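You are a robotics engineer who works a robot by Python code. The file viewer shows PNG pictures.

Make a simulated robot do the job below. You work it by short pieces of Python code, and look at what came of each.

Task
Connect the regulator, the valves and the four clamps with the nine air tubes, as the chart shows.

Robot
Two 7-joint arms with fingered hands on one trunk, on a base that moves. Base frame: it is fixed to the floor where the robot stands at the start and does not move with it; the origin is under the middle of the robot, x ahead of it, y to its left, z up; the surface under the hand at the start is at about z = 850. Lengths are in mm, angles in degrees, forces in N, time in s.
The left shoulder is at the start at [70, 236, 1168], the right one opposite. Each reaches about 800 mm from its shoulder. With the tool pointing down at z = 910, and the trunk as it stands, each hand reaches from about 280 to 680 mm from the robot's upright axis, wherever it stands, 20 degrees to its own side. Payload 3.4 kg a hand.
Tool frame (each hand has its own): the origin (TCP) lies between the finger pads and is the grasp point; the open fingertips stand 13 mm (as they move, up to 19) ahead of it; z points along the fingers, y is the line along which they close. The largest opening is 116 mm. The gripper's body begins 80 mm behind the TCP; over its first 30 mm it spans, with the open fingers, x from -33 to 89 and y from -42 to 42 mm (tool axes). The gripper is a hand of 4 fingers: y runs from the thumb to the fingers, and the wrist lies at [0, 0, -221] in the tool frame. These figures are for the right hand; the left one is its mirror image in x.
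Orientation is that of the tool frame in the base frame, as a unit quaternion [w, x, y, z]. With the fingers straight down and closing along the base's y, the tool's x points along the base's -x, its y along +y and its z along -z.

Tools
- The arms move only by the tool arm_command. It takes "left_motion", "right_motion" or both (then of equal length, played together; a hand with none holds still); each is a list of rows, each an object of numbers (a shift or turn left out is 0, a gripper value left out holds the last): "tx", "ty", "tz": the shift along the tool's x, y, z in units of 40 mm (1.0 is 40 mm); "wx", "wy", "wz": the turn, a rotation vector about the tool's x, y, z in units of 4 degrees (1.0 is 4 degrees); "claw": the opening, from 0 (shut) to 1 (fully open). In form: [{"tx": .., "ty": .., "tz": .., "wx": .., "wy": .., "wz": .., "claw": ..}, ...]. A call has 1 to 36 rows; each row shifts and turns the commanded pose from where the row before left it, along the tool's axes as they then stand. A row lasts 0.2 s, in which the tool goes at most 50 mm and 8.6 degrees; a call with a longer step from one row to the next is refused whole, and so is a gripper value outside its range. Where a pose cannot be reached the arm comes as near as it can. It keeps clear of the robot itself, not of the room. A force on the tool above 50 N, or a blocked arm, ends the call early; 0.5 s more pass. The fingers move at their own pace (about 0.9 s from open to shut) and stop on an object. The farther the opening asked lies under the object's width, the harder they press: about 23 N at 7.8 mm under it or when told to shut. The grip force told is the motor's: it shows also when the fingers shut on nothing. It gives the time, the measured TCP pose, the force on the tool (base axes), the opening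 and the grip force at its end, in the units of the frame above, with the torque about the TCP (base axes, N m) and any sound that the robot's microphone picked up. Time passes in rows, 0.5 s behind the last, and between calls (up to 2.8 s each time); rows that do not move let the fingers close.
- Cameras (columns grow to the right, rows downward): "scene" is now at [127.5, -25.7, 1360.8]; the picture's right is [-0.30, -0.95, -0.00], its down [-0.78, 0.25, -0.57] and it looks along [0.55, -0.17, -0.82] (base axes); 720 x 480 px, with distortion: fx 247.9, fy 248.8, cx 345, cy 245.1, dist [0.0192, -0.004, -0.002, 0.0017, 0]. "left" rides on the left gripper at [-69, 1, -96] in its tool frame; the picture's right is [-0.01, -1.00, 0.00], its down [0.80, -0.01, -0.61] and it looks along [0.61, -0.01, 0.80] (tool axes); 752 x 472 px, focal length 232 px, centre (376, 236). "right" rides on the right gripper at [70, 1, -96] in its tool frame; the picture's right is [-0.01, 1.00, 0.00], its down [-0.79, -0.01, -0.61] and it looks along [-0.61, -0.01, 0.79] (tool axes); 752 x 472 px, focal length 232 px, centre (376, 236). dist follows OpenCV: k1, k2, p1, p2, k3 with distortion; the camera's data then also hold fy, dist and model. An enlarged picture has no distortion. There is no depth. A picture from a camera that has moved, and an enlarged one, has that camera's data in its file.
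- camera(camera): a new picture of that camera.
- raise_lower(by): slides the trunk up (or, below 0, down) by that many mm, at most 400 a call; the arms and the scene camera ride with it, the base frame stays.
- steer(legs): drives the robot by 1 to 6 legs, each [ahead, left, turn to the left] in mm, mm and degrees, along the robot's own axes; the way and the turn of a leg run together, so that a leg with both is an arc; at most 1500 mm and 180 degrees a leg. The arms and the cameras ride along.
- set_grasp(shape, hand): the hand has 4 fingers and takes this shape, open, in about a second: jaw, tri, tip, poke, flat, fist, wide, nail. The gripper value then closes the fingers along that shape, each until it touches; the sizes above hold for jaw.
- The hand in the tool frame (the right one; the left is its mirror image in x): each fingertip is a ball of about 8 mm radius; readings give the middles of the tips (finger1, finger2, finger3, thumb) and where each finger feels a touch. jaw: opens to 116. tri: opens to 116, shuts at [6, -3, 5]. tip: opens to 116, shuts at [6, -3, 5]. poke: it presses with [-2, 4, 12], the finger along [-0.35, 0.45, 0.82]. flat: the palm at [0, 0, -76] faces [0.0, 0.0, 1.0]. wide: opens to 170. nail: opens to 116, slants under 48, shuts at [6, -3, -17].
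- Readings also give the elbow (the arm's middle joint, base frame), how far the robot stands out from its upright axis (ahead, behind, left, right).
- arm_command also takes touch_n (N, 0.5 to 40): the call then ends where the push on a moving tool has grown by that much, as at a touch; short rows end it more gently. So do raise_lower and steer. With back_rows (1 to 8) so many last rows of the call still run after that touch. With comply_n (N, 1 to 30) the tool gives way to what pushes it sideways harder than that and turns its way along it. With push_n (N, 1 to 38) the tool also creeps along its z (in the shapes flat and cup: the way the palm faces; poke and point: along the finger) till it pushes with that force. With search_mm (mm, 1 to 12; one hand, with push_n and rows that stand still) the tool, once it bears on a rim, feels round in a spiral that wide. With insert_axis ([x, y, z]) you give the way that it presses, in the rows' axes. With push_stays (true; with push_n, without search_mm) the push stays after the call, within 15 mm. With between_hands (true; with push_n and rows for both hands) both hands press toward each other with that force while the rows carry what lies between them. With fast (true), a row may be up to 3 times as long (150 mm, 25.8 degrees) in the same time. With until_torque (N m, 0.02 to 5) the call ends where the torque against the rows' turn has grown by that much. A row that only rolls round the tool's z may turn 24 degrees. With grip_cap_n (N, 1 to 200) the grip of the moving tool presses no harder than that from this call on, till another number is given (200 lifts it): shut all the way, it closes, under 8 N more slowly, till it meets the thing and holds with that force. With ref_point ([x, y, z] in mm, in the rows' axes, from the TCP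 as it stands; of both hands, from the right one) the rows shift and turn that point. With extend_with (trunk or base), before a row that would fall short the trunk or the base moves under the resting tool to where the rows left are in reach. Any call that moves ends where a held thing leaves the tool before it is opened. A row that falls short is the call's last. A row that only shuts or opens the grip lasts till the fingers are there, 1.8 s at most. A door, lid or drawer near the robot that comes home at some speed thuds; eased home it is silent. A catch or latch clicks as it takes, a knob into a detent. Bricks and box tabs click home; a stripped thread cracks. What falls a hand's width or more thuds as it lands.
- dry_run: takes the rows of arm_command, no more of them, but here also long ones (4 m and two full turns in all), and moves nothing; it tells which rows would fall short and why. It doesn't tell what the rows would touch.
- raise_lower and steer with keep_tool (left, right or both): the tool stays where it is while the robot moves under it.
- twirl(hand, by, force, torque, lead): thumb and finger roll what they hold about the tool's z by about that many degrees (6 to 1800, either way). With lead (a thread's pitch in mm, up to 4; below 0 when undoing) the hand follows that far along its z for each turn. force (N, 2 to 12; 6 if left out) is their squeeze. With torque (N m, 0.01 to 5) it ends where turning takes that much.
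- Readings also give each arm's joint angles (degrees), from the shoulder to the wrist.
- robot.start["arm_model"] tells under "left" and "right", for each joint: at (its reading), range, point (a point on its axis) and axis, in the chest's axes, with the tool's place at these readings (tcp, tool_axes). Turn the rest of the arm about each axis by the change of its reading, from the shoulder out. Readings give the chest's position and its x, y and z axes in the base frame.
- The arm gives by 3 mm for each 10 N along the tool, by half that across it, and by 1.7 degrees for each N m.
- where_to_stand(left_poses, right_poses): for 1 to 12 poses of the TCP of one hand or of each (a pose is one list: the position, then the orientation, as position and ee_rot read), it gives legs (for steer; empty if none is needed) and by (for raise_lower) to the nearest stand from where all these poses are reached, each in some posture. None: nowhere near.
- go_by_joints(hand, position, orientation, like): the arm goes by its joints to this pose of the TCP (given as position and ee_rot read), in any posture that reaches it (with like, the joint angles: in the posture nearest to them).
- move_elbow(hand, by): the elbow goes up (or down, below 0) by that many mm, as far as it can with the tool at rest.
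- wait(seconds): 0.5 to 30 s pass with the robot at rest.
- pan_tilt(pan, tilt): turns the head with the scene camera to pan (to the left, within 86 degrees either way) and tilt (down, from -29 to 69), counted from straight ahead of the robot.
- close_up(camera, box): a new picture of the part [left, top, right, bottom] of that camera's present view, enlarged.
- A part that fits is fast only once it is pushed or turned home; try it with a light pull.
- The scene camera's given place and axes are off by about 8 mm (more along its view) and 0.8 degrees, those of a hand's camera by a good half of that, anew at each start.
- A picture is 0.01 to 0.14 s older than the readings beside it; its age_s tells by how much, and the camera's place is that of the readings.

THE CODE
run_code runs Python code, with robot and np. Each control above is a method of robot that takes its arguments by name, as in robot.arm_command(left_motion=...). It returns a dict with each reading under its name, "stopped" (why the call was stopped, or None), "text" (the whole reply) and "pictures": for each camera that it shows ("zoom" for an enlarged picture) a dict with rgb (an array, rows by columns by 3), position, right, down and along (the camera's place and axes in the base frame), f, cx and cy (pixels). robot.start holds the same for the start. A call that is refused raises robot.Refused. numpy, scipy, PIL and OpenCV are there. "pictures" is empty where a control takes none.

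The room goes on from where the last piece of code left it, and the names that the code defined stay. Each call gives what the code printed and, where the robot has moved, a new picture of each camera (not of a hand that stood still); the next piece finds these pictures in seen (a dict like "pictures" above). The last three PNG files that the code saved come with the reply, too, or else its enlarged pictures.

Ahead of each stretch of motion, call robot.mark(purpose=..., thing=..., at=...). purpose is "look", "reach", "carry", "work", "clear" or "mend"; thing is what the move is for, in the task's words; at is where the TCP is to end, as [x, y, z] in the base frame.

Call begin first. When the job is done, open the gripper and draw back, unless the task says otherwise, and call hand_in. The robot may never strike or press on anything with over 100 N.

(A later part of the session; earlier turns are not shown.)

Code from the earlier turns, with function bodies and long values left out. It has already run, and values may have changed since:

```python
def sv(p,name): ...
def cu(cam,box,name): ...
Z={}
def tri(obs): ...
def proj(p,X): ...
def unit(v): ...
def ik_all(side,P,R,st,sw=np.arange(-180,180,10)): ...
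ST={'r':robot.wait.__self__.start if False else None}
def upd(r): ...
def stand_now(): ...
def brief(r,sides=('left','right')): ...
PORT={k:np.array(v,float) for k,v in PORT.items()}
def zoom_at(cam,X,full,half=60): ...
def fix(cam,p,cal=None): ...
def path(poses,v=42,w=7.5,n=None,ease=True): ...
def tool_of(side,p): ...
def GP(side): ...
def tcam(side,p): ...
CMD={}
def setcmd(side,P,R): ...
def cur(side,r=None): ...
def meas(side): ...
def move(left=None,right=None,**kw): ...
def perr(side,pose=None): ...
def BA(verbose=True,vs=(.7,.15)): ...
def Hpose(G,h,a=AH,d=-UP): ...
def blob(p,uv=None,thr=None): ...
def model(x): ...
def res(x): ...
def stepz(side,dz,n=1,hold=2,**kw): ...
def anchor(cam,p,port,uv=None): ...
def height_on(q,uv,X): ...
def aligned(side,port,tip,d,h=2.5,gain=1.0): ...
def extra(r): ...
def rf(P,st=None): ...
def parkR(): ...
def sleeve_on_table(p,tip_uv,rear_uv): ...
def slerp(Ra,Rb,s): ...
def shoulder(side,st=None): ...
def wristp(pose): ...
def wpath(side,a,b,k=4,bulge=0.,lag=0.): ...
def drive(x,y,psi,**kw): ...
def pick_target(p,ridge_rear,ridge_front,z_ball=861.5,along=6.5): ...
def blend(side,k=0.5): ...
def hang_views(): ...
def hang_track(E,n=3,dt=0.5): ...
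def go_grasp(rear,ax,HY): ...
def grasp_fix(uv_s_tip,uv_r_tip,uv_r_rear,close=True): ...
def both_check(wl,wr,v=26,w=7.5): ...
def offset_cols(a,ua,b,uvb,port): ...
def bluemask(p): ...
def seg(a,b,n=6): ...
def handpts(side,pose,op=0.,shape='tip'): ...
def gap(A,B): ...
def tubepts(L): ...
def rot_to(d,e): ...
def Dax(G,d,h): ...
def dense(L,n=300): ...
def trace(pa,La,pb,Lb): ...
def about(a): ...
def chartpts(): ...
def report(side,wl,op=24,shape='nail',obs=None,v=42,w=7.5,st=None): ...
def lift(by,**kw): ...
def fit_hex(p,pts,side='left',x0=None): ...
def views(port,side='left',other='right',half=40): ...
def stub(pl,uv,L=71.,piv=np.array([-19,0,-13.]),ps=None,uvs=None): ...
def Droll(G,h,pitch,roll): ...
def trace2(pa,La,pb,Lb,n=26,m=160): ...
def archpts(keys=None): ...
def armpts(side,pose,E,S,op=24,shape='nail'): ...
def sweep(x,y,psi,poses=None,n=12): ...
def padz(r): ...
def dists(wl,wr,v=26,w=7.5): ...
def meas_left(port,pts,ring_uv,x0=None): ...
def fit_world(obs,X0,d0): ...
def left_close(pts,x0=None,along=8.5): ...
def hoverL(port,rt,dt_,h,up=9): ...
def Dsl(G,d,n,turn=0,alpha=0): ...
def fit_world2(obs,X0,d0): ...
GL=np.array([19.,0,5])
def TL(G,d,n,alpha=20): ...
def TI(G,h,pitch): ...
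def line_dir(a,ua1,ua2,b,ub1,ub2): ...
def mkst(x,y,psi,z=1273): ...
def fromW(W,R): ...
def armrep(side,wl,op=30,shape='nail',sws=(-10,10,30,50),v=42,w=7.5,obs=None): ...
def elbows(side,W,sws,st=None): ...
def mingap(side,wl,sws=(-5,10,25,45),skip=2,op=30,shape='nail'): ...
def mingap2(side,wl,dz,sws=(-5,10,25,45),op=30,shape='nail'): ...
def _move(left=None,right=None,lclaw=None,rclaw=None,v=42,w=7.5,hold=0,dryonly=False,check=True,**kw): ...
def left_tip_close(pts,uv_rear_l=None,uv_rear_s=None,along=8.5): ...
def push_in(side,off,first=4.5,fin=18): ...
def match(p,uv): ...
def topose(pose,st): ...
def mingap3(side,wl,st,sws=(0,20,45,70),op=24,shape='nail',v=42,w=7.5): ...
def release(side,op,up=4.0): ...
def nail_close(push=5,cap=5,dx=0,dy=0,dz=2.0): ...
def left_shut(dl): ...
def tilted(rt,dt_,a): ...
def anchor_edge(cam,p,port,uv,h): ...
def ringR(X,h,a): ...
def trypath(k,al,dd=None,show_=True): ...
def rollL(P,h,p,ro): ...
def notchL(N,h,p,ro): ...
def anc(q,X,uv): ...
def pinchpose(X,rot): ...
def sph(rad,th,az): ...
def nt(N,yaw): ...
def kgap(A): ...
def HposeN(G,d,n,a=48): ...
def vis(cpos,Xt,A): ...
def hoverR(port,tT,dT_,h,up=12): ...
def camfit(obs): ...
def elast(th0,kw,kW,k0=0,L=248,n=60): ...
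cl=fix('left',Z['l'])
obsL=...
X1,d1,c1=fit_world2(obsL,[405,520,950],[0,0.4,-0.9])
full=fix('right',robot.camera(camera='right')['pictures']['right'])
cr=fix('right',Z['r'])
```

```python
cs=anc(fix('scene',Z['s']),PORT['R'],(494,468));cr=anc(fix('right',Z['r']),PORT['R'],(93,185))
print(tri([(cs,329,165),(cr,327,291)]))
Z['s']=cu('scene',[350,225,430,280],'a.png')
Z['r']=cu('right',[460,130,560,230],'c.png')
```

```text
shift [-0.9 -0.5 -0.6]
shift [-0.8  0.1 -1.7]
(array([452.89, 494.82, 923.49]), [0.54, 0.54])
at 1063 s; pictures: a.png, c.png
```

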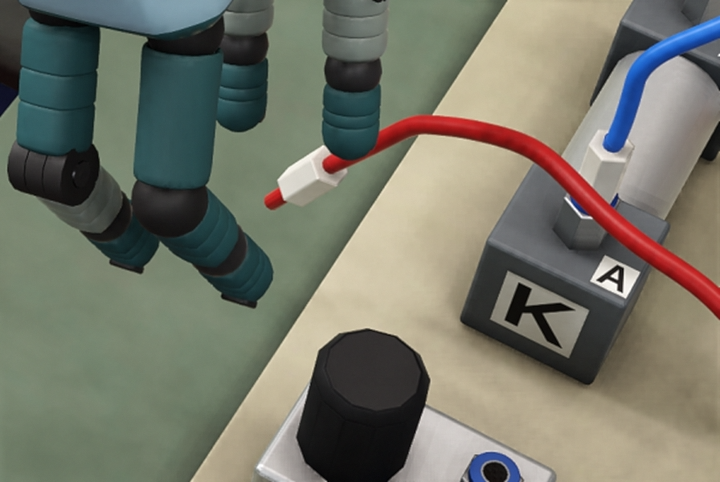

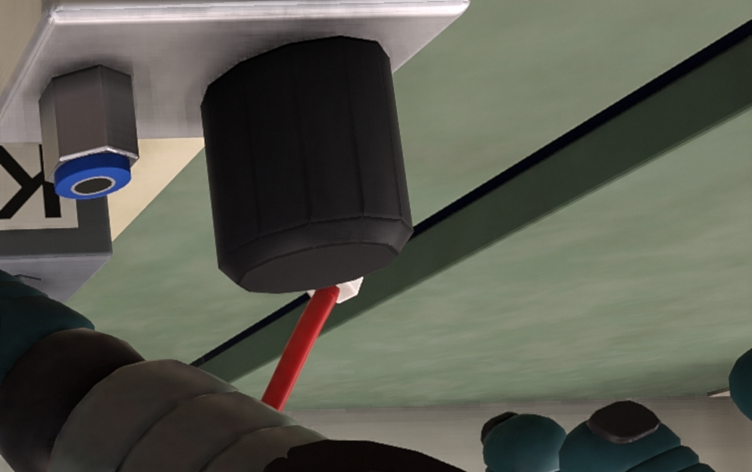

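```python
sh_s=cs['position']-fix('scene',Z['s'])['position']
Z['s2']=cu('scene',[376,238,394,251],'a.png')
cs2=fix('scene',Z['s2']);cs2['position']=cs2['position']+sh_s
print(proj(cs2,np.array([452.9,494.8,923.5])))
Ls=dense([(329,165),(380,142),(415,125),(450,127),(520,145),(560,170),(600,210),(660,256),(719,300)],200)
for uv in [(310,325),(290,365),(273,402)]:
    best=min((tri([(cr,*uv),(cs,*q)]) for q in Ls),key=lambda o:o[1][0]);print(uv,best[0].round(),best[1])
cl=fix('left',Z['l'])
for uv in [(240,235),(200,200),(172,160),(155,100),(144,10)]:
    best=min((tri([(cl,*uv),(cs,*q)]) for q in Ls),key=lambda o:o[1][0]);print(uv,best[0].round(),best[1])
```

```text
[385.28 229.78]
(310, 325) [452. 489. 933.] [0.15, 0.15]
(290, 365) [451. 482. 943.] [0.09, 0.09]
(273, 402) [450. 476. 953.] [0.0, 0.0]
(240, 235) [458. 488. 928.] [0.1, 0.1]
(200, 200) [459. 480. 938.] [0.04, 0.04]
(172, 160) [457. 473. 951.] [0.08, 0.08]
(155, 100) [453. 464. 960.] [0.05, 0.05]
(144, 10) [447. 453. 968.] [0.05, 0.05]
at 1063 s; pictures: a.png
```

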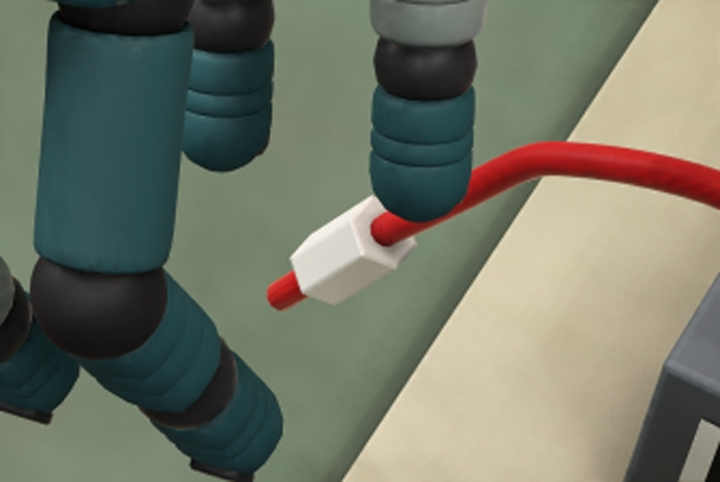

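```python
obs=[(cs2,0,0,362,254),(cs2,0,1,395,268),(cs2,0,2,416,243),(cs2,0,5,348,217),(cs2,0,4,372,196),(cs2,22,0,301,293),(cs2,22,1,335,305),(cs2,22,5,290,257),(cs2,37.7,None,279,297),(cr,0,None,329,290)]
X,d,cs_=fit_world2(obs,[453,495,923],[0,0.55,-0.83])
print(np.round(cs_,2))
KB=np.array([[x,y,z] for x in np.arange(455,610,10) for y in (-22,0,22) for z in (870,890,905)]);KB[:,1]=KB[:,1]+416.6-0.131*(KB[:,0]-476.6);KB=(KB.astype(float),np.full(len(KB),4.))
for k in range(6):
    for al_ in (24,):
        T=TL(X+8.5*d,d,-cs_[k],al_);z=T[1][:,2]
        if z[2]>0: continue
        A=handpts('left',T,30)
        sol=[o for o in ik_all('left',*T,stand_now(),np.array([45,70,95])) if o[1][5]<0]
        print(k,'z',z.round(2),'y',T[1][:,1].round(2),'low',(A[0][:,2]-A[1]).min().round(),'K',round(gap(A,KB)),'loops',round(gap(A,archpts())),'knob',round(kgap(A)),'W',round(np.linalg.norm(wristp(T)-shoulder('left'))),[(int(o[0]),o[1][4:].round().astype(int).tolist()) for o in sol])
```

```text
rear [452.6 495.  923.4] dir [ 0.1   0.44 -0.89] tilt 26.6 az 77.0 rms 0.9
[[-0.97  0.25  0.01]
 [-0.68 -0.63 -0.38]
 [ 0.29 -0.87 -0.39]
 [ 0.97 -0.25 -0.01]
 [ 0.68  0.63  0.38]
 [-0.29  0.87  0.39]]
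0 z [ 0.93 -0.05 -0.37] y [0.22 0.87 0.45] low 896.0 K 23 loops 37 knob -12 W 433 [(45, [-28, -51, 134]), (70, [-21, -58, 153])]
1 z [ 0.66  0.75 -0.01] y [-0.73  0.65  0.23] low 882.0 K -9 loops -4 knob -12 W 590 []
2 z [-0.22  0.97 -0.  ] y [-0.95 -0.22 -0.21] low 880.0 K -10 loops -13 knob 10 W 753 []
3 z [-0.84  0.4  -0.35] y [-0.22 -0.87 -0.45] low 896.0 K -10 loops -5 knob 33 W 790 []
4 z [-0.58 -0.39 -0.71] y [ 0.73 -0.65 -0.23] low 901.0 K 22 loops 31 knob 34 W 681 []
5 z [ 0.31 -0.62 -0.72] y [0.95 0.22 0.21] low 902.0 K 32 loops 47 knob 12 W 495 [(45, [71, -62, 26]), (70, [90, -48, 29]), (95, [114, -34, 24])]
at 1063 s; pictures: none, as the robot has not moved
```

```python
blend('left',0.9)
n_=-unit(np.cos(np.radians(9))*cs_[5]+np.sin(np.radians(9))*unit(cs_[4]-cs_[5]*(cs_[4]@cs_[5])))
Tg=TL(X+8.5*d,d,n_,27);print(Tg[0],Tg[1].round(2))
Tg=(Tg[0]+Tg[1][:,2]*0.8,Tg[1])
tube=dense([X+37*d,X,[452,484,940],[451,475,953],[447,464,960],[442,453,968],[430,430,978],[405,395,990]],60);TB=(tube,np.r_[[7]*14,[3.5]*46])
pre=(Tg[0]-38*Tg[1][:,2]+[0,0,6],slerp(cur('left')[1],Tg[1],0.8))
wl=[pre,Tg];ps=path([cur('left')]+wl,16,4.5)
for i,p in enumerate(ps):
    op=44 if i<0.7*len(ps) else 32;A=handpts('left',p,op);print((p[0]+p[1]@GL).round(),'tube',round(gap(A,TB)),'knob',round(kgap(A)),'K',round(gap(A,KB)),'loops',round(gap(A,archpts())),round(np.linalg.norm(wristp(p)-shoulder('left'))))
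move(left=wl,v=16,w=4.5,dryonly=True)
print([ (Tg[1].T@(t-Tg[0])).round() for t in tube[10:36:3]])
```

```text
[452.13 486.63 931.19] [[ 0.03  0.99  0.17]
 [ 0.8   0.08 -0.6 ]
 [-0.6   0.15 -0.78]]
[395. 526. 973.] tube 31 knob 37 K 87 loops 81 489
[403. 526. 973.] tube 28 knob 36 K 85 loops 77 493
[416. 525. 970.] tube 23 knob 34 K 82 loops 72 500
[429. 524. 966.] tube 22 knob 34 K 80 loops 68 506
[439. 523. 961.] tube 23 knob 34 K 79 loops 67 510
[446. 522. 954.] tube 25 knob 34 K 76 loops 67 511
[450. 519. 944.] tube 22 knob 32 K 68 loops 63 513
[453. 511. 932.] tube 11 knob 30 K 52 loops 54 516
[454. 502. 920.] tube 8 knob 22 K 39 loops 46 518
[454. 498. 915.] tube 8 knob 17 K 34 loops 43 519
9 rows; every row is in reach
[array([18.,  0.,  4.]), array([10.,  0., -0.]), array([ 2.,  0., -3.]), array([-6.,  1., -6.]), array([-15.,   1.,  -9.]), array([-23.,   1., -11.]), array([-32.,  -1., -11.]), array([-40.,  -4., -11.]), array([-48.,  -7., -11.])]
at 1063 s; pictures: scene
```

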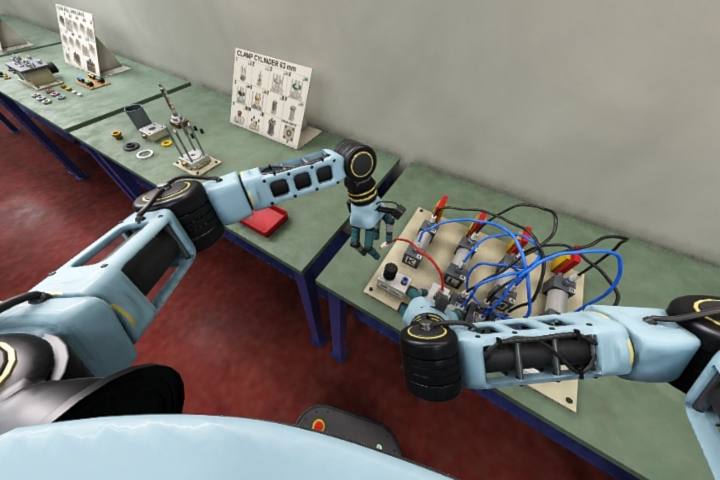

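```python
robot.mark(purpose='mend',thing='slipped free end of the red tube',at=[float(v) for v in Tg[0].round()])
r=move(left=wl,lclaw=[(0.72,30)],v=15,w=4.5);brief(r)
Z['l']=cu('left',[346,220,416,290],'a.png')
```

```text
t 1065.0 stopped: None | base [-104.6, 382.0, 9.8] chest z 1271.7
  left [452.8, 486.1, 930.0] F [-0.4, -0.2, 0.3] w 29.2 gf 0.0 q [ 59.  23. -69.  65.  92. -60.  21.] E [ 137.  739. 1144.]
  right [284.6, 353.9, 995.4] F [-0.3, -0.7, 0.6] w 24.4 gf 0.0 q [  72.   30. -105.  137.   24. -109.   31.] E [ 259.   90. 1191.]
  > left joints allow a turn about the tool's z of: [190.0, -150.0]
  > stops so far: 1, the hardest at 51 N
at 1065 s; pictures: scene, left, a.png
```

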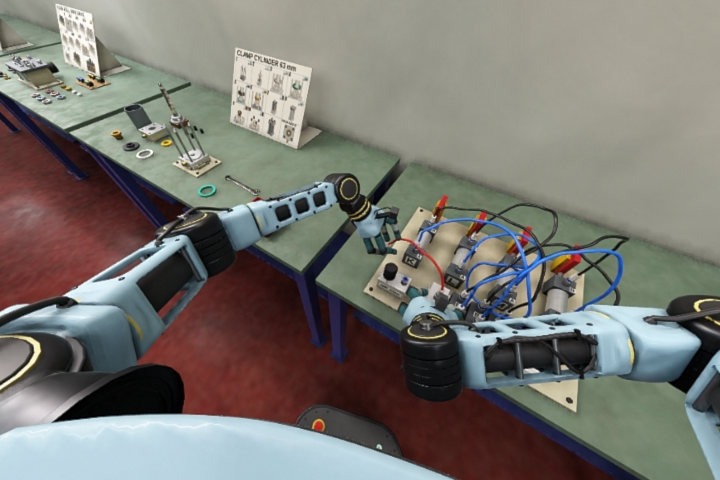

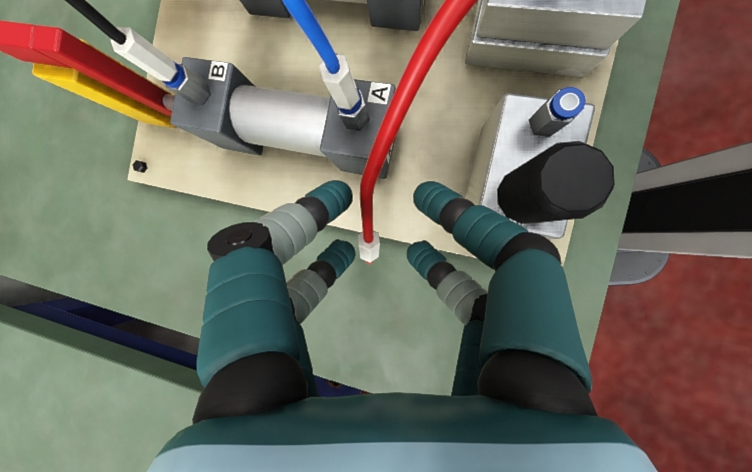

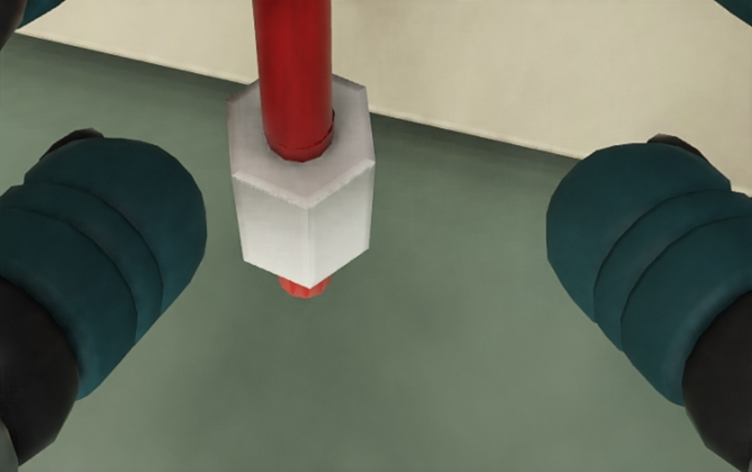

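```python
pts=[(0,0,308,207),(0,1,375,162),(0,2,367,86),(0,5,231,175),(0,4,227,101),(22,0,309,289),(22,1,369,249),(22,5,244,262)]
rt,dt_=fit_hex(Z['l'],pts,x0=[15,5,8,0,-25,0]);q=rt+8.5*dt_;print(q)
P,R=tool_of('left',Z['l']);print('from before',R.T@(X+8.5*d-P),R.T@d)
Z['s']=cu('scene',[370,232,400,252],'b.png');cs=fix('scene',Z['s']);cs['position']=cs['position']+sh_s
print(proj(cs,X),proj(cs,P+R@rt),proj(cs,X+37.7*d),proj(cs,P+R@(rt+37.7*dt_)))
for t in ([19,8+14.6,5],[19,-8-14.6,5],[-19,8+14.6,5],[-19,-8-14.6,5]): print(t,proj(cs,P+R@np.array(t)))
Z['l2']=cu('left',[352,228,386,268],'c.png')
```

```text
rear [10.6  6.2  7.4] tip [43.9  6.1 25.1] tip fwd tilt 27.9 side tilt -0.2 rms 0.7
[18.13  6.17 11.4 ]
from before [16.96  0.51  3.27] [ 0.89 -0.    0.45]
[383.67 268.32] [409.28 268.33] [280.52 334.34] [308.39 335.43]
[19, 22.6, 5] [388.76 191.06]
[19, -22.6, 5] [318.88 396.58]
[-19, 22.6, 5] [568.18 171.73]
[-19, -22.6, 5] [501.  384.8]
at 1066 s; pictures: b.png, c.png
```

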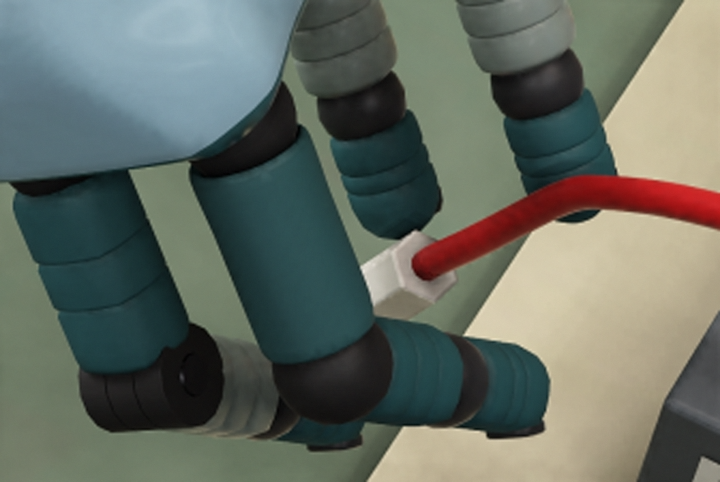

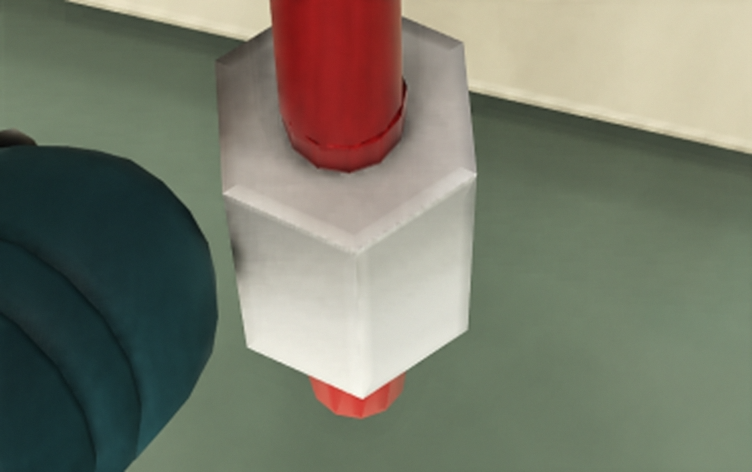

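```python
Z['l']=cu('left',[336,210,406,280],'a.png')
Z['s']=cu('scene',[370,232,400,252],'b.png')
sv(robot.camera(camera='left')['pictures']['left'],'l.png')
```

```text
at 1066 s; pictures: a.png, b.png, l.png
```

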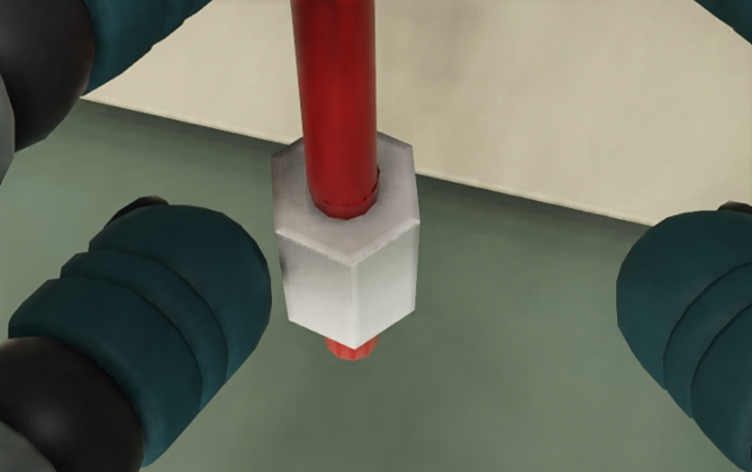

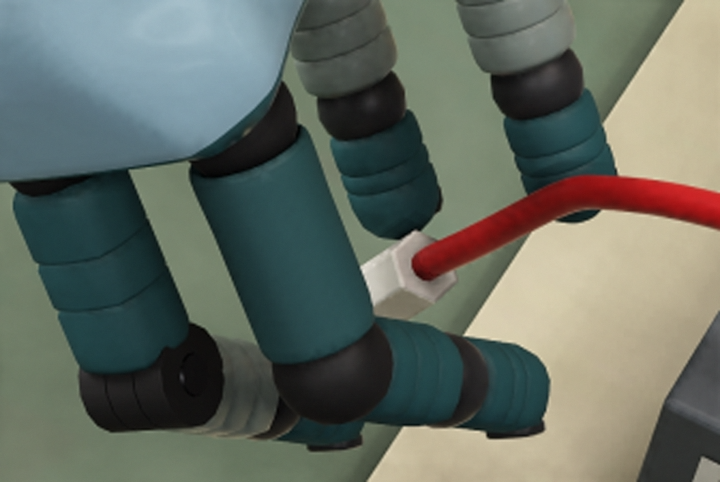

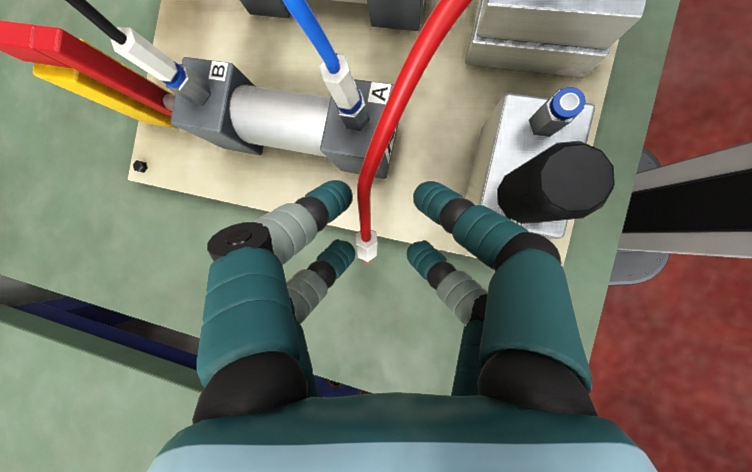

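```python
rt1,q1=rt.copy(),q.copy()
pts=[(0,0,353,264),(0,1,420,219),(0,2,412,146),(0,5,276,232),(0,4,272,156),(22,0,355,350),(22,1,415,310),(22,5,289,320)]
rt,dt_=fit_hex(Z['l'],pts,x0=[15,5,8,0,-25,0]);q=rt+8.5*dt_;print(q,q-q1)
pts2=[(0,0,357,251),(0,1,476,174),(0,2,463,43),(0,5,223,194),(0,4,216,62),(22,0,362,399),(22,1,468,329),(22,5,247,347)]
rt2,dt2=fit_hex(Z['l2'],pts2,x0=[15,5,8,0,-25,0]);print(rt2+8.5*dt2)
P,R=tool_of('left',Z['l']);cl=fix('left',Z['l']);cs=fix('scene',Z['s']);cs['position']=cs['position']+sh_s
uvr=proj(cl,P+R@rt);Xn,e=tri([(cl,*uvr),(cs,427,264)]);print('two views',R.T@(Xn-P),e,Xn)
print({k:v for k,v in Z['l'].items() if k!='rgb'}.keys(),ST['r'].get('time'))
print([k for k in ST['r'] if k not in ('text','pictures')])
```

```text
rear [9.9 8.1 7.9] tip [43.3  8.3 25.3] tip fwd tilt 27.5 side tilt 0.3 rms 0.5
[17.44  8.11 11.79] [-0.69  1.94  0.38]
rear [9.6 8.1 7.4] tip [42.9  8.2 25.1] tip fwd tilt 27.9 side tilt 0.2 rms 0.6
[17.14  8.13 11.42]
two views [9.38 8.15 8.85] [1.02, 1.02] [461.75 490.1  917.23]
dict_keys(['position', 'right', 'down', 'along', 'f', 'cx', 'cy', 'age_s']) 1065.0
['stopped', 'time', 'left_position', 'left_ee_rot', 'left_ft_force', 'left_torque', 'left_grip_width', 'left_grip_force', 'left_shape', 'left_fingertips', 'left_joint angles', 'left_elbow', 'right_position', 'right_ee_rot', 'right_ft_force', 'right_torque', 'right_grip_width', 'right_grip_force', 'right_shape', 'right_fingertips', 'right_joint angles', 'right_elbow', "left joints allow a turn about the tool's z of", 'trunk travel left (down, up)', 'robot x, y, heading', 'stands out', 'chest position', 'chest axes', 'head pan, tilt', 'stops so far']
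at 1066 s; pictures: none, as the robot has not moved
```

```python
blend('left',0.9)
P,R=cur('left');dl=np.array([-1.8,4.5,8.6])
r=move(left=[(P+R@dl,R)],lclaw=19,v=8,check=False);brief(r)
Z['l']=cu('left',[346,220,416,290],'a.png')
```

```text
t 1066.7 stopped: None | base [-104.6, 382.0, 9.8] chest z 1271.7
  left [458.5, 480.0, 924.8] F [0.4, -0.5, 0.2] w 18.7 gf 0.1 q [ 59.  20. -69.  62.  92. -60.  19.] E [ 142.  732. 1147.]
  right [284.5, 353.9, 995.5] F [-0.4, -0.2, -0.5] w 24.4 gf 0.1 q [  72.   30. -105.  137.   24. -109.   31.] E [ 259.   90. 1191.]
  > left joints allow a turn about the tool's z of: [190.0, -150.0]
  > stops so far: 1, the hardest at 51 N
at 1067 s; pictures: scene, left, a.png
```

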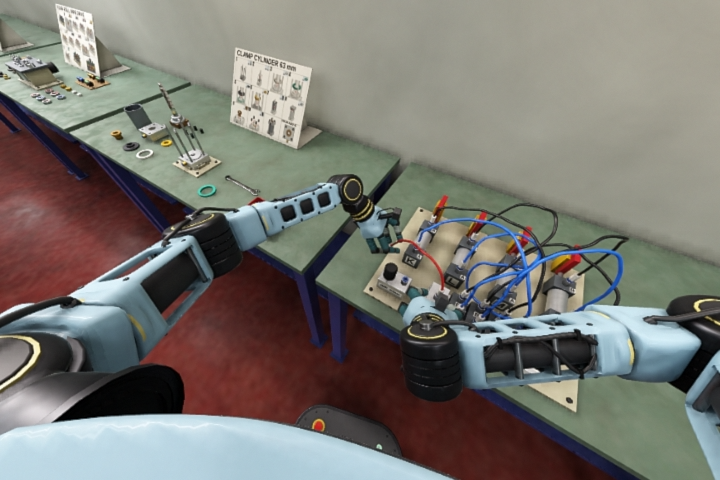

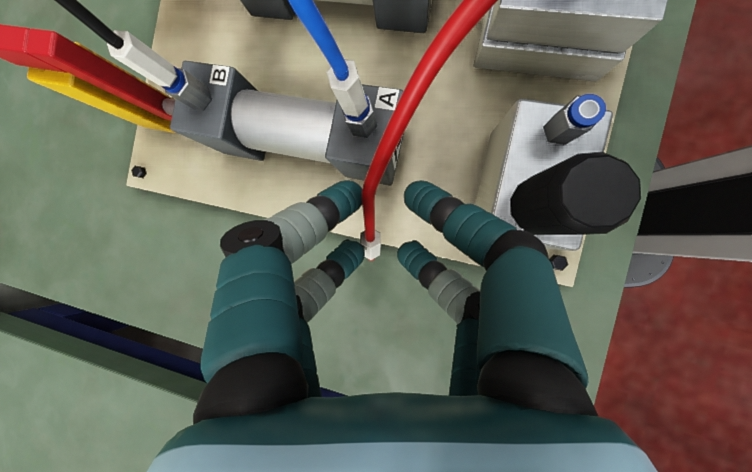

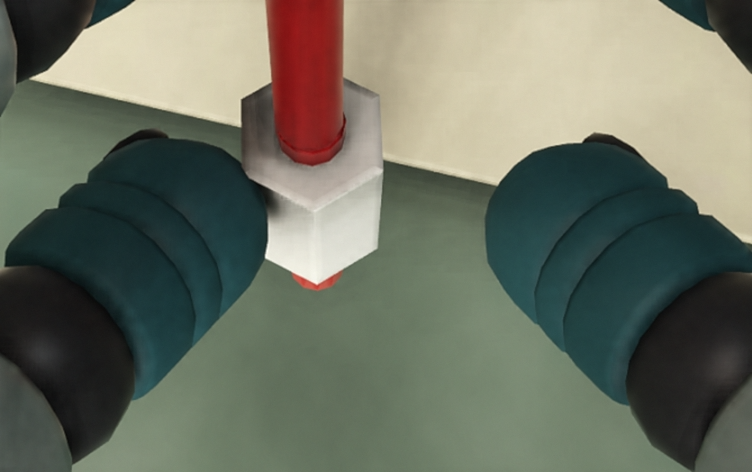

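```python
Z['l2']=cu('left',[346,220,416,290],'b.png')
```

```text
at 1067 s; pictures: b.png
```

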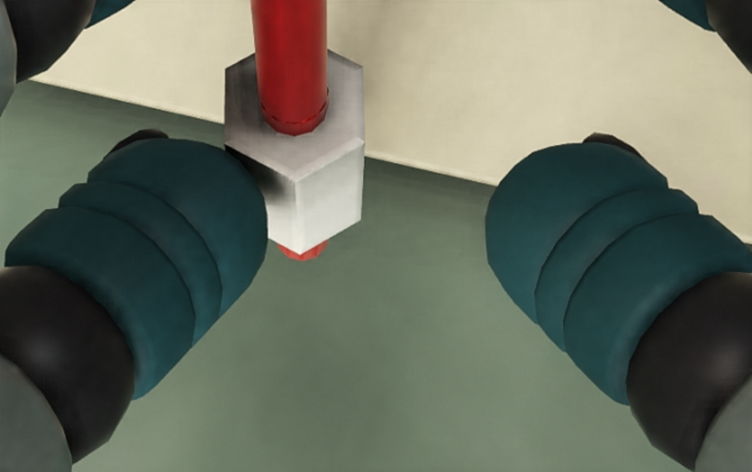

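```python
pA=[(0,0,316,212),(0,1,384,170),(0,2,380,96),(0,5,243,171),(0,4,242,99),(22,0,316,285),(22,1,378,249)]
pB=[(0,0,296,182),(0,1,364,142),(0,2,362,68),(0,5,224,143),(0,4,225,69),(22,0,300,255),(22,1,361,219)]
for z_,p_ in ((Z['l'],pA),(Z['l2'],pB)):
    rt,dt_=fit_hex(z_,p_,x0=[15,5,8,0,-25,0]);P,R=tool_of('left',z_);print(rt+8.5*dt_,P+R@rt,z_['age_s'])
Z['s']=cu('scene',[370,232,400,252],'b.png');cs=fix('scene',Z['s']);cs['position']=cs['position']+sh_s
print(proj(cs,P+R@rt))
```

```text
rear [12.5  5.1  9.3] tip [45.3  4.8 27.8] tip fwd tilt 29.5 side tilt -0.5 rms 1.0
[19.87  5.08 13.47] [465.49 485.07 910.07] 0.016
rear [11.   6.8 11.4] tip [43.4  6.4 30.7] tip fwd tilt 30.7 side tilt -0.6 rms 0.6
[18.35  6.69 15.79] [467.4  482.75 909.47] 0.018
[463.18 280.63]
at 1067 s; pictures: b.png
```

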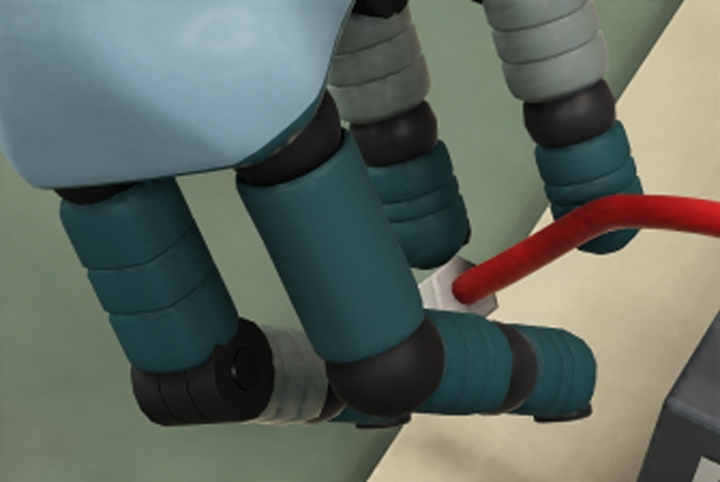

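```python
rows=[{"tx":0.0,"ty":7/40,"tz":4/40,"claw":25/116},{"tx":-1.3/40,"ty":2.2/40,"tz":10.9/40},{"tz":0.0},{"claw":0.0},{"tz":0.0}]
r=upd(robot.arm_command(left_motion=rows,grip_cap_n=6));CMD['left']=meas('left');brief(r)
Z['l']=cu('left',[346,220,416,290],'a.png')
```

```text
t 1070.0 stopped: None | base [-104.6, 382.0, 9.8] chest z 1271.7
  left [470.3, 470.4, 915.5] F [-0.7, -0.1, 0.2] w 0.0 gf 5.4 q [ 60.  16. -69.  55.  92. -59.  16.] E [ 150.  713. 1144.]
  right [284.6, 353.8, 995.4] F [0.8, 0.5, -0.5] w 24.4 gf 0.0 q [  72.   30. -105.  137.   24. -109.   31.] E [ 259.   90. 1191.]
  > left joints allow a turn about the tool's z of: [180.0, -150.0]
  > stops so far: 1, the hardest at 51 N
at 1070 s; pictures: scene, left, a.png
```

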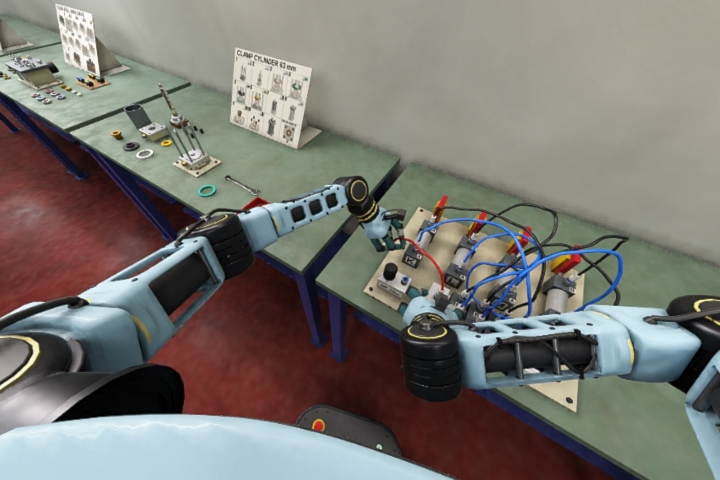

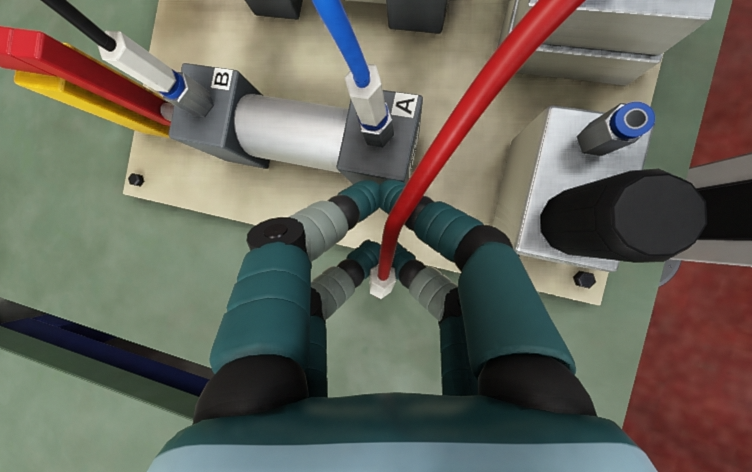

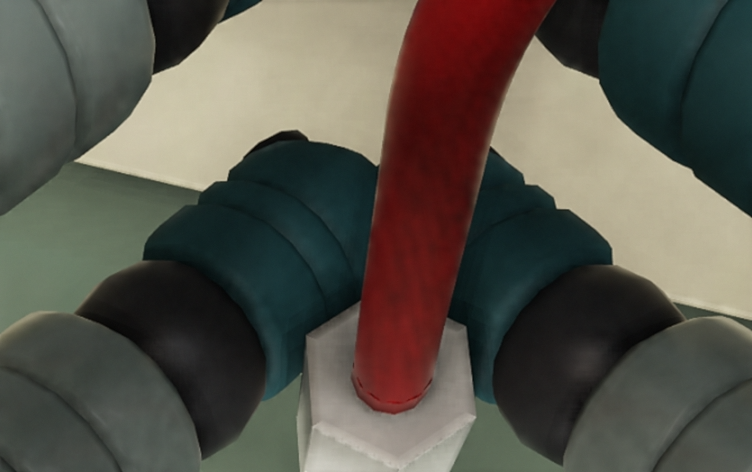

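```python
Z['l']=cu('left',[346,245,416,315],'a.png')
Z['s']=cu('scene',[370,222,450,292],'b.png')
Z['r']=cu('right',[400,130,560,280],'c.png')
```

```text
at 1074 s; pictures: a.png, b.png, c.png
```

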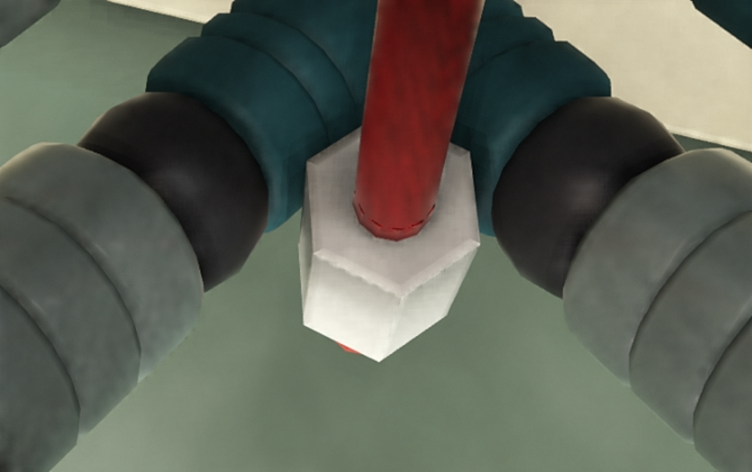

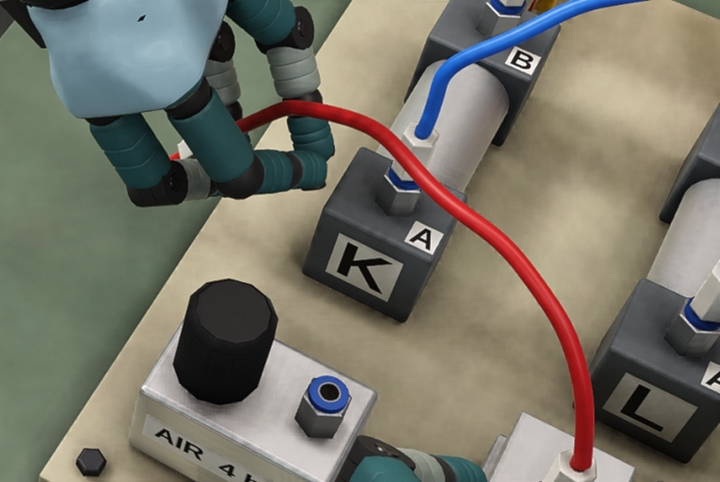

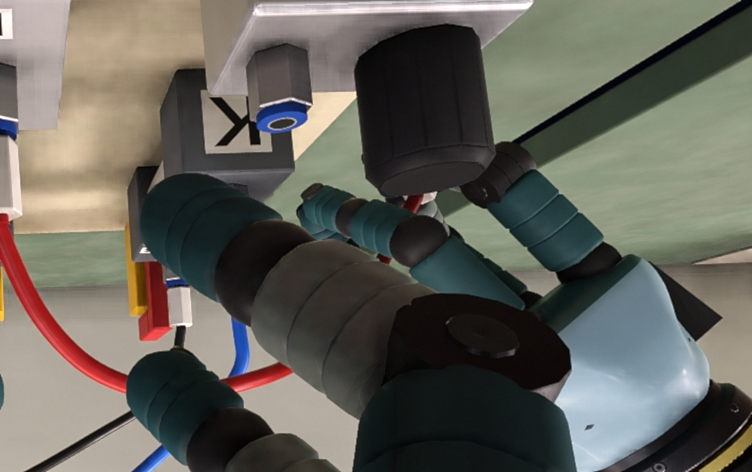

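```python
pts=[(0,0,401,298),(0,1,481,242),(0,2,470,153),(0,5,313,252),(0,4,306,161),(22,0,379,361),(22,1,446,316),(22,5,304,323)]
rt,dt_=fit_hex(Z['l'],pts,x0=[10,0,-12,0,-25,0]);print(rt+8.5*dt_)
P,R=tool_of('left',Z['l']);cs=anc(fix('scene',Z['s']),PORT['R'],(329,393));fl=fix('left',seen['left'])
Ls=dense([(240,126),(265,114),(290,107),(330,112),(375,129),(400,155),(430,186),(480,225),(520,265),(555,320),(578,380),(584,430),(582,465)],300)
for uv in [(385,262),(389,238),(398,217),(415,188),(440,148),(470,103),(505,60),(540,25)]:
    best=min((tri([(fl,*uv),(cs,*q)]) for q in Ls),key=lambda o:o[1][0]);print(uv,best[0].round(),(R.T@(best[0]-P)).round(1),best[1])
print(ST['r']['left_fingertips'])
```

```text
rear [ 12.7  -0.9 -17.7] tip [46.7  0.4 -1.3] tip fwd tilt 25.8 side tilt 2.0 rms 0.9
[ 20.38  -0.63 -14.  ]
shift [0.4 0.3 0.2]
(385, 262) [465. 484. 934.] [ -2.6  -0.9 -24.2] [0.26, 0.26]
(389, 238) [463. 474. 950.] [-20.2  -1.4 -30.8] [0.14, 0.14]
(398, 217) [459. 467. 961.] [-32.2  -3.3 -35.4] [0.11, 0.11]
(415, 188) [455. 459. 968.] [-43.1  -7.  -37.5] [0.03, 0.03]
(440, 148) [450. 451. 976.] [-54.6 -11.3 -39.6] [0.11, 0.11]
(470, 103) [446. 443. 981.] [-64.  -15.8 -39.9] [0.06, 0.06]
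(505, 60) [441. 438. 987.] [-71.1 -19.9 -41.8] [0.12, 0.12]
(540, 25) [437. 436. 991.] [-75.8 -23.1 -43.9] [0.11, 0.11]
[[-18.5, 7.5, 4.2], [19.5, 4.6, 3.8], [18.5, -4.2, 4.1], [-18.8, -4.3, 4.7]]
at 1074 s; pictures: none, as the robot has not moved
```

```python
P,R=cur('left');dl=np.array([1.0,3.0,-11.0])
r=move(left=[(P+R@dl,R)],lclaw=24,v=7,check=False,grip_cap_n=6);brief(r)
Z['l']=cu('left',[346,220,416,290],'a.png')
```

```text
t 1078.3 stopped: None | base [-104.6, 382.0, 9.8] chest z 1271.7
  left [470.3, 477.4, 924.0] F [0.7, 0.9, 0.1] w 22.6 gf 0.1 q [ 60.  17. -68.  56.  92. -60.  16.] E [ 150.  715. 1147.]
  right [284.6, 353.8, 995.4] F [-1.0, -0.4, 0.0] w 24.4 gf 0.1 q [  72.   30. -105.  137.   24. -109.   31.] E [ 259.   90. 1191.]
  > left joints allow a turn about the tool's z of: [180.0, -150.0]
  > stops so far: 1, the hardest at 51 N
at 1078 s; pictures: scene, left, a.png
```

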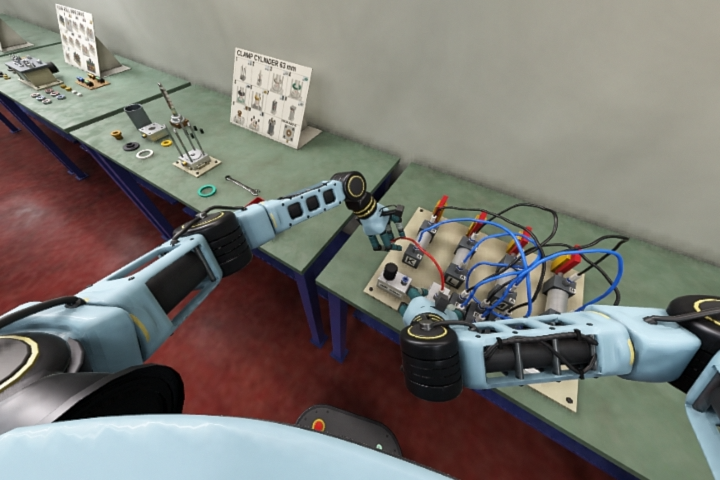

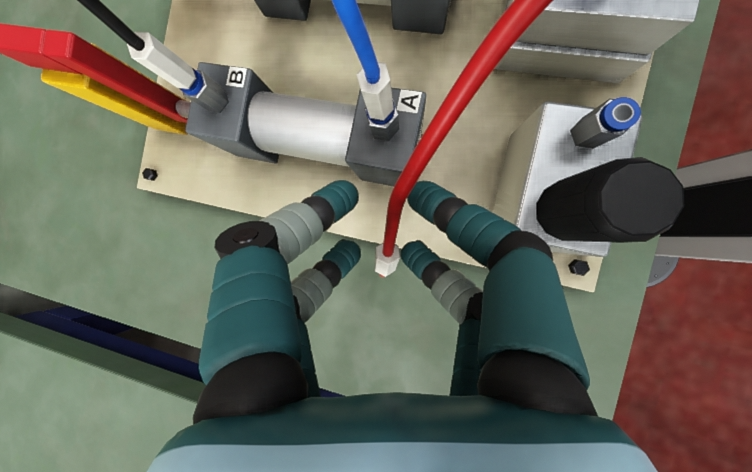

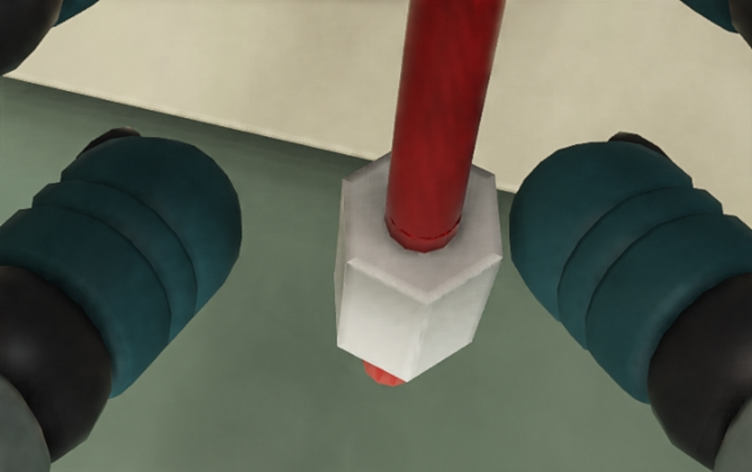

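```python
Z['l2']=cu('left',[346,220,416,290],'b.png');print(robot.camera(camera='left').get('time'))
```

```text
None
at 1078 s; pictures: b.png
```

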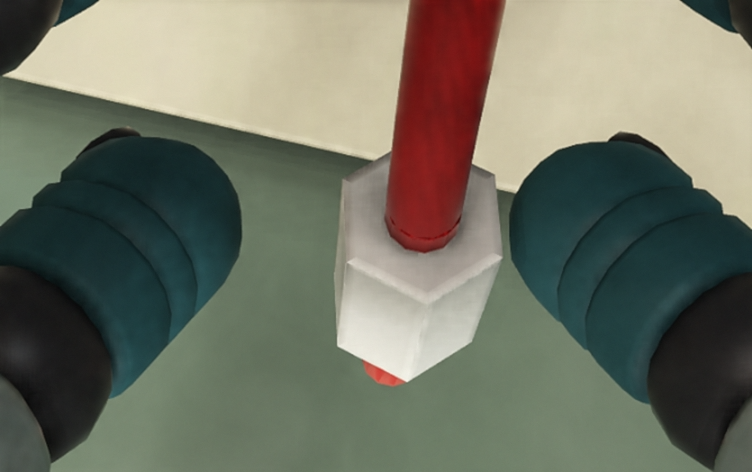

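```python
pts=[(0,0,427,303),(0,1,502,256),(0,2,494,176),(0,5,348,262),(0,4,342,180),(22,0,407,382),(22,1,471,342),(22,5,337,346)]
rt,dt_=fit_hex(Z['l'],pts,x0=[10,0,-4,0,-25,0]);print(rt+8.5*dt_)
r=upd(robot.wait(seconds=0.5));print(r['time'])
Z['l2']=cu('left',[346,220,416,290],'b.png')
```

```text
rear [10.1 -3.5 -4.1] tip [43.8 -2.7 12.9] tip fwd tilt 26.7 side tilt 1.2 rms 0.6
[17.7  -3.32 -0.27]
1078.8
at 1079 s; pictures: scene, b.png
```

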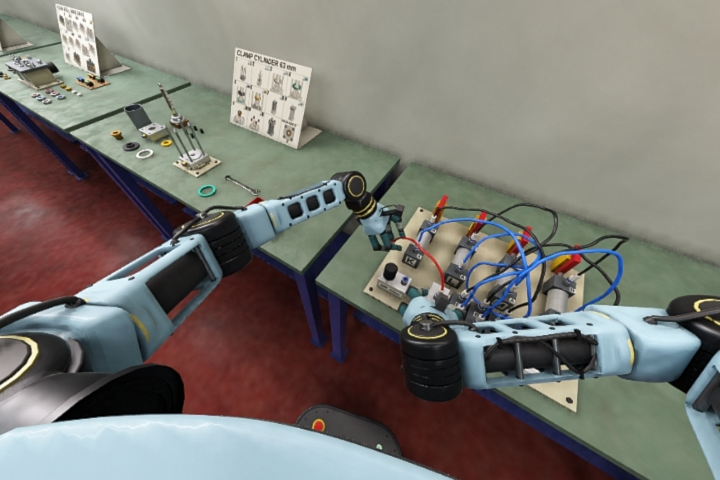

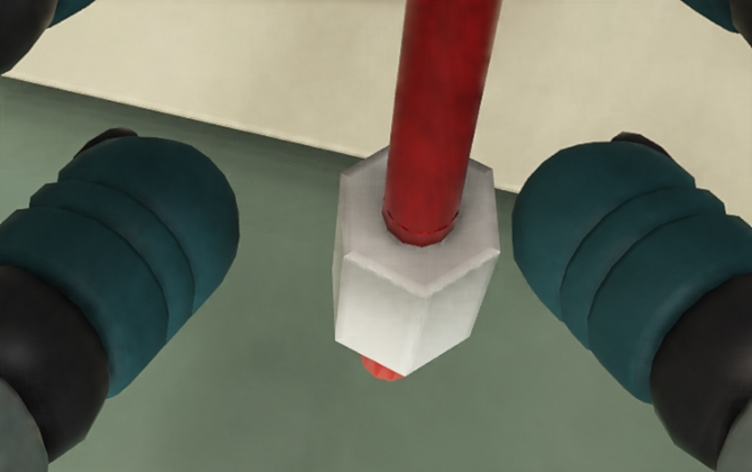

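```python
rows=[{"tx":-1.2/40,"ty":-2.3/40,"tz":-2.8/40},{"tz":0.0},{"claw":0.0},{"tz":0.0}]
r=upd(robot.arm_command(left_motion=rows,grip_cap_n=7));CMD['left']=meas('left');brief(r)
Z['l']=cu('left',[346,220,416,290],'a.png')
```

```text
t 1080.8 stopped: None | base [-104.6, 382.0, 9.8] chest z 1271.7
  left [468.2, 478.7, 926.0] F [-0.1, 0.5, -0.4] w 2.5 gf 7.0 q [ 60.  18. -68.  58.  92. -60.  18.] E [ 151.  721. 1149.]
  right [284.6, 353.8, 995.4] F [-1.1, -0.6, -0.6] w 24.4 gf 0.0 q [  72.   30. -105.  137.   24. -109.   31.] E [ 259.   90. 1191.]
  > left_touch: [-, [20.4, 5.4, 3.0], [18.8, -7.7, 4.3], -]
  > left joints allow a turn about the tool's z of: [180.0, -150.0]
  > stops so far: 1, the hardest at 51 N
at 1081 s; pictures: scene, left, a.png
```

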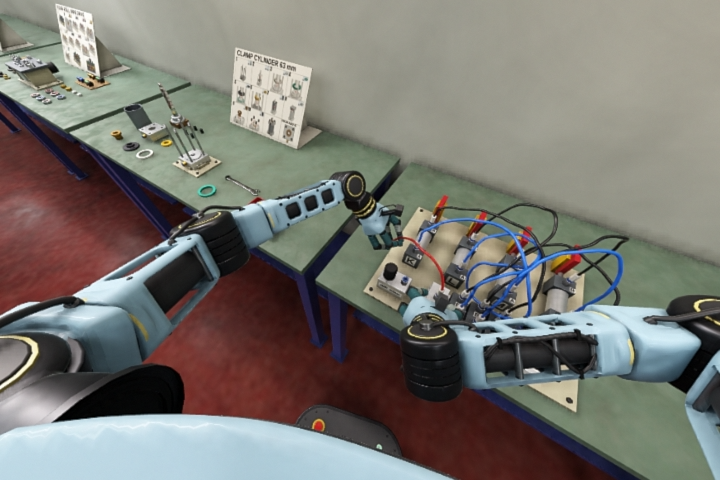

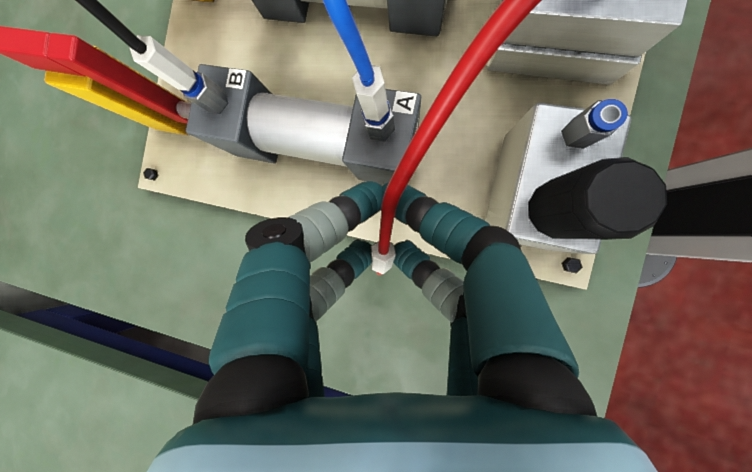

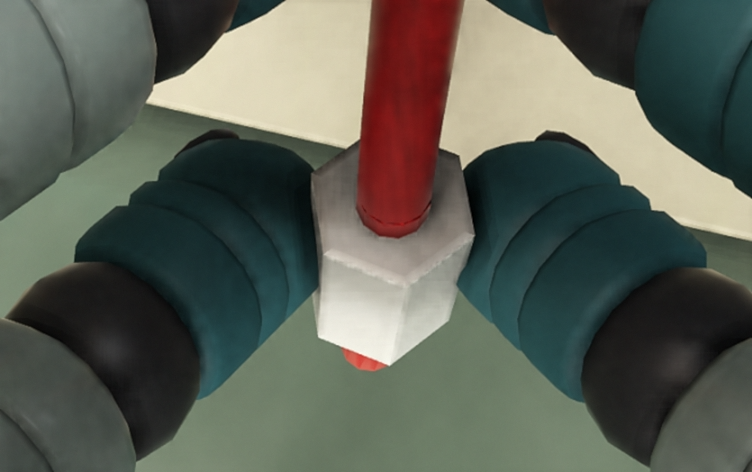

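```python
pts=[(0,0,409,285),(0,1,474,236),(0,2,459,154),(0,5,323,253),(0,4,311,172),(22,0,388,365),(22,1,448,321),(22,5,317,336)]
rt,dt_=fit_hex(Z['l'],pts,x0=[10,0,-4,0,-25,0]);print(rt+8.5*dt_)
print(ST['r']['left_fingertips'])
Z['l2']=cu('left',[346,220,416,290],'b.png')
r=upd(robot.wait(seconds=0.5));print(r['time'],r['left_touch'],r['left_fingertips'])
```

```text
rear [10.1 -1.3 -2.3] tip [43.7 -0.4 14.8] tip fwd tilt 27.0 side tilt 1.3 rms 0.9
[17.67 -1.1   1.52]
[[-18.7, 5.7, 3.8], [19.1, 11.1, 4.8], [19.2, -12.2, 5.2], [-19.2, -5.2, 3.9]]
1081.3 [None, [19.9, 6.3, 2.6], [18.9, -7.7, 5.0], None] [[-18.7, 5.7, 3.8], [19.1, 11.1, 4.8], [19.2, -12.2, 5.2], [-19.5, -4.5, 4.0]]
at 1081 s; pictures: scene, b.png
```

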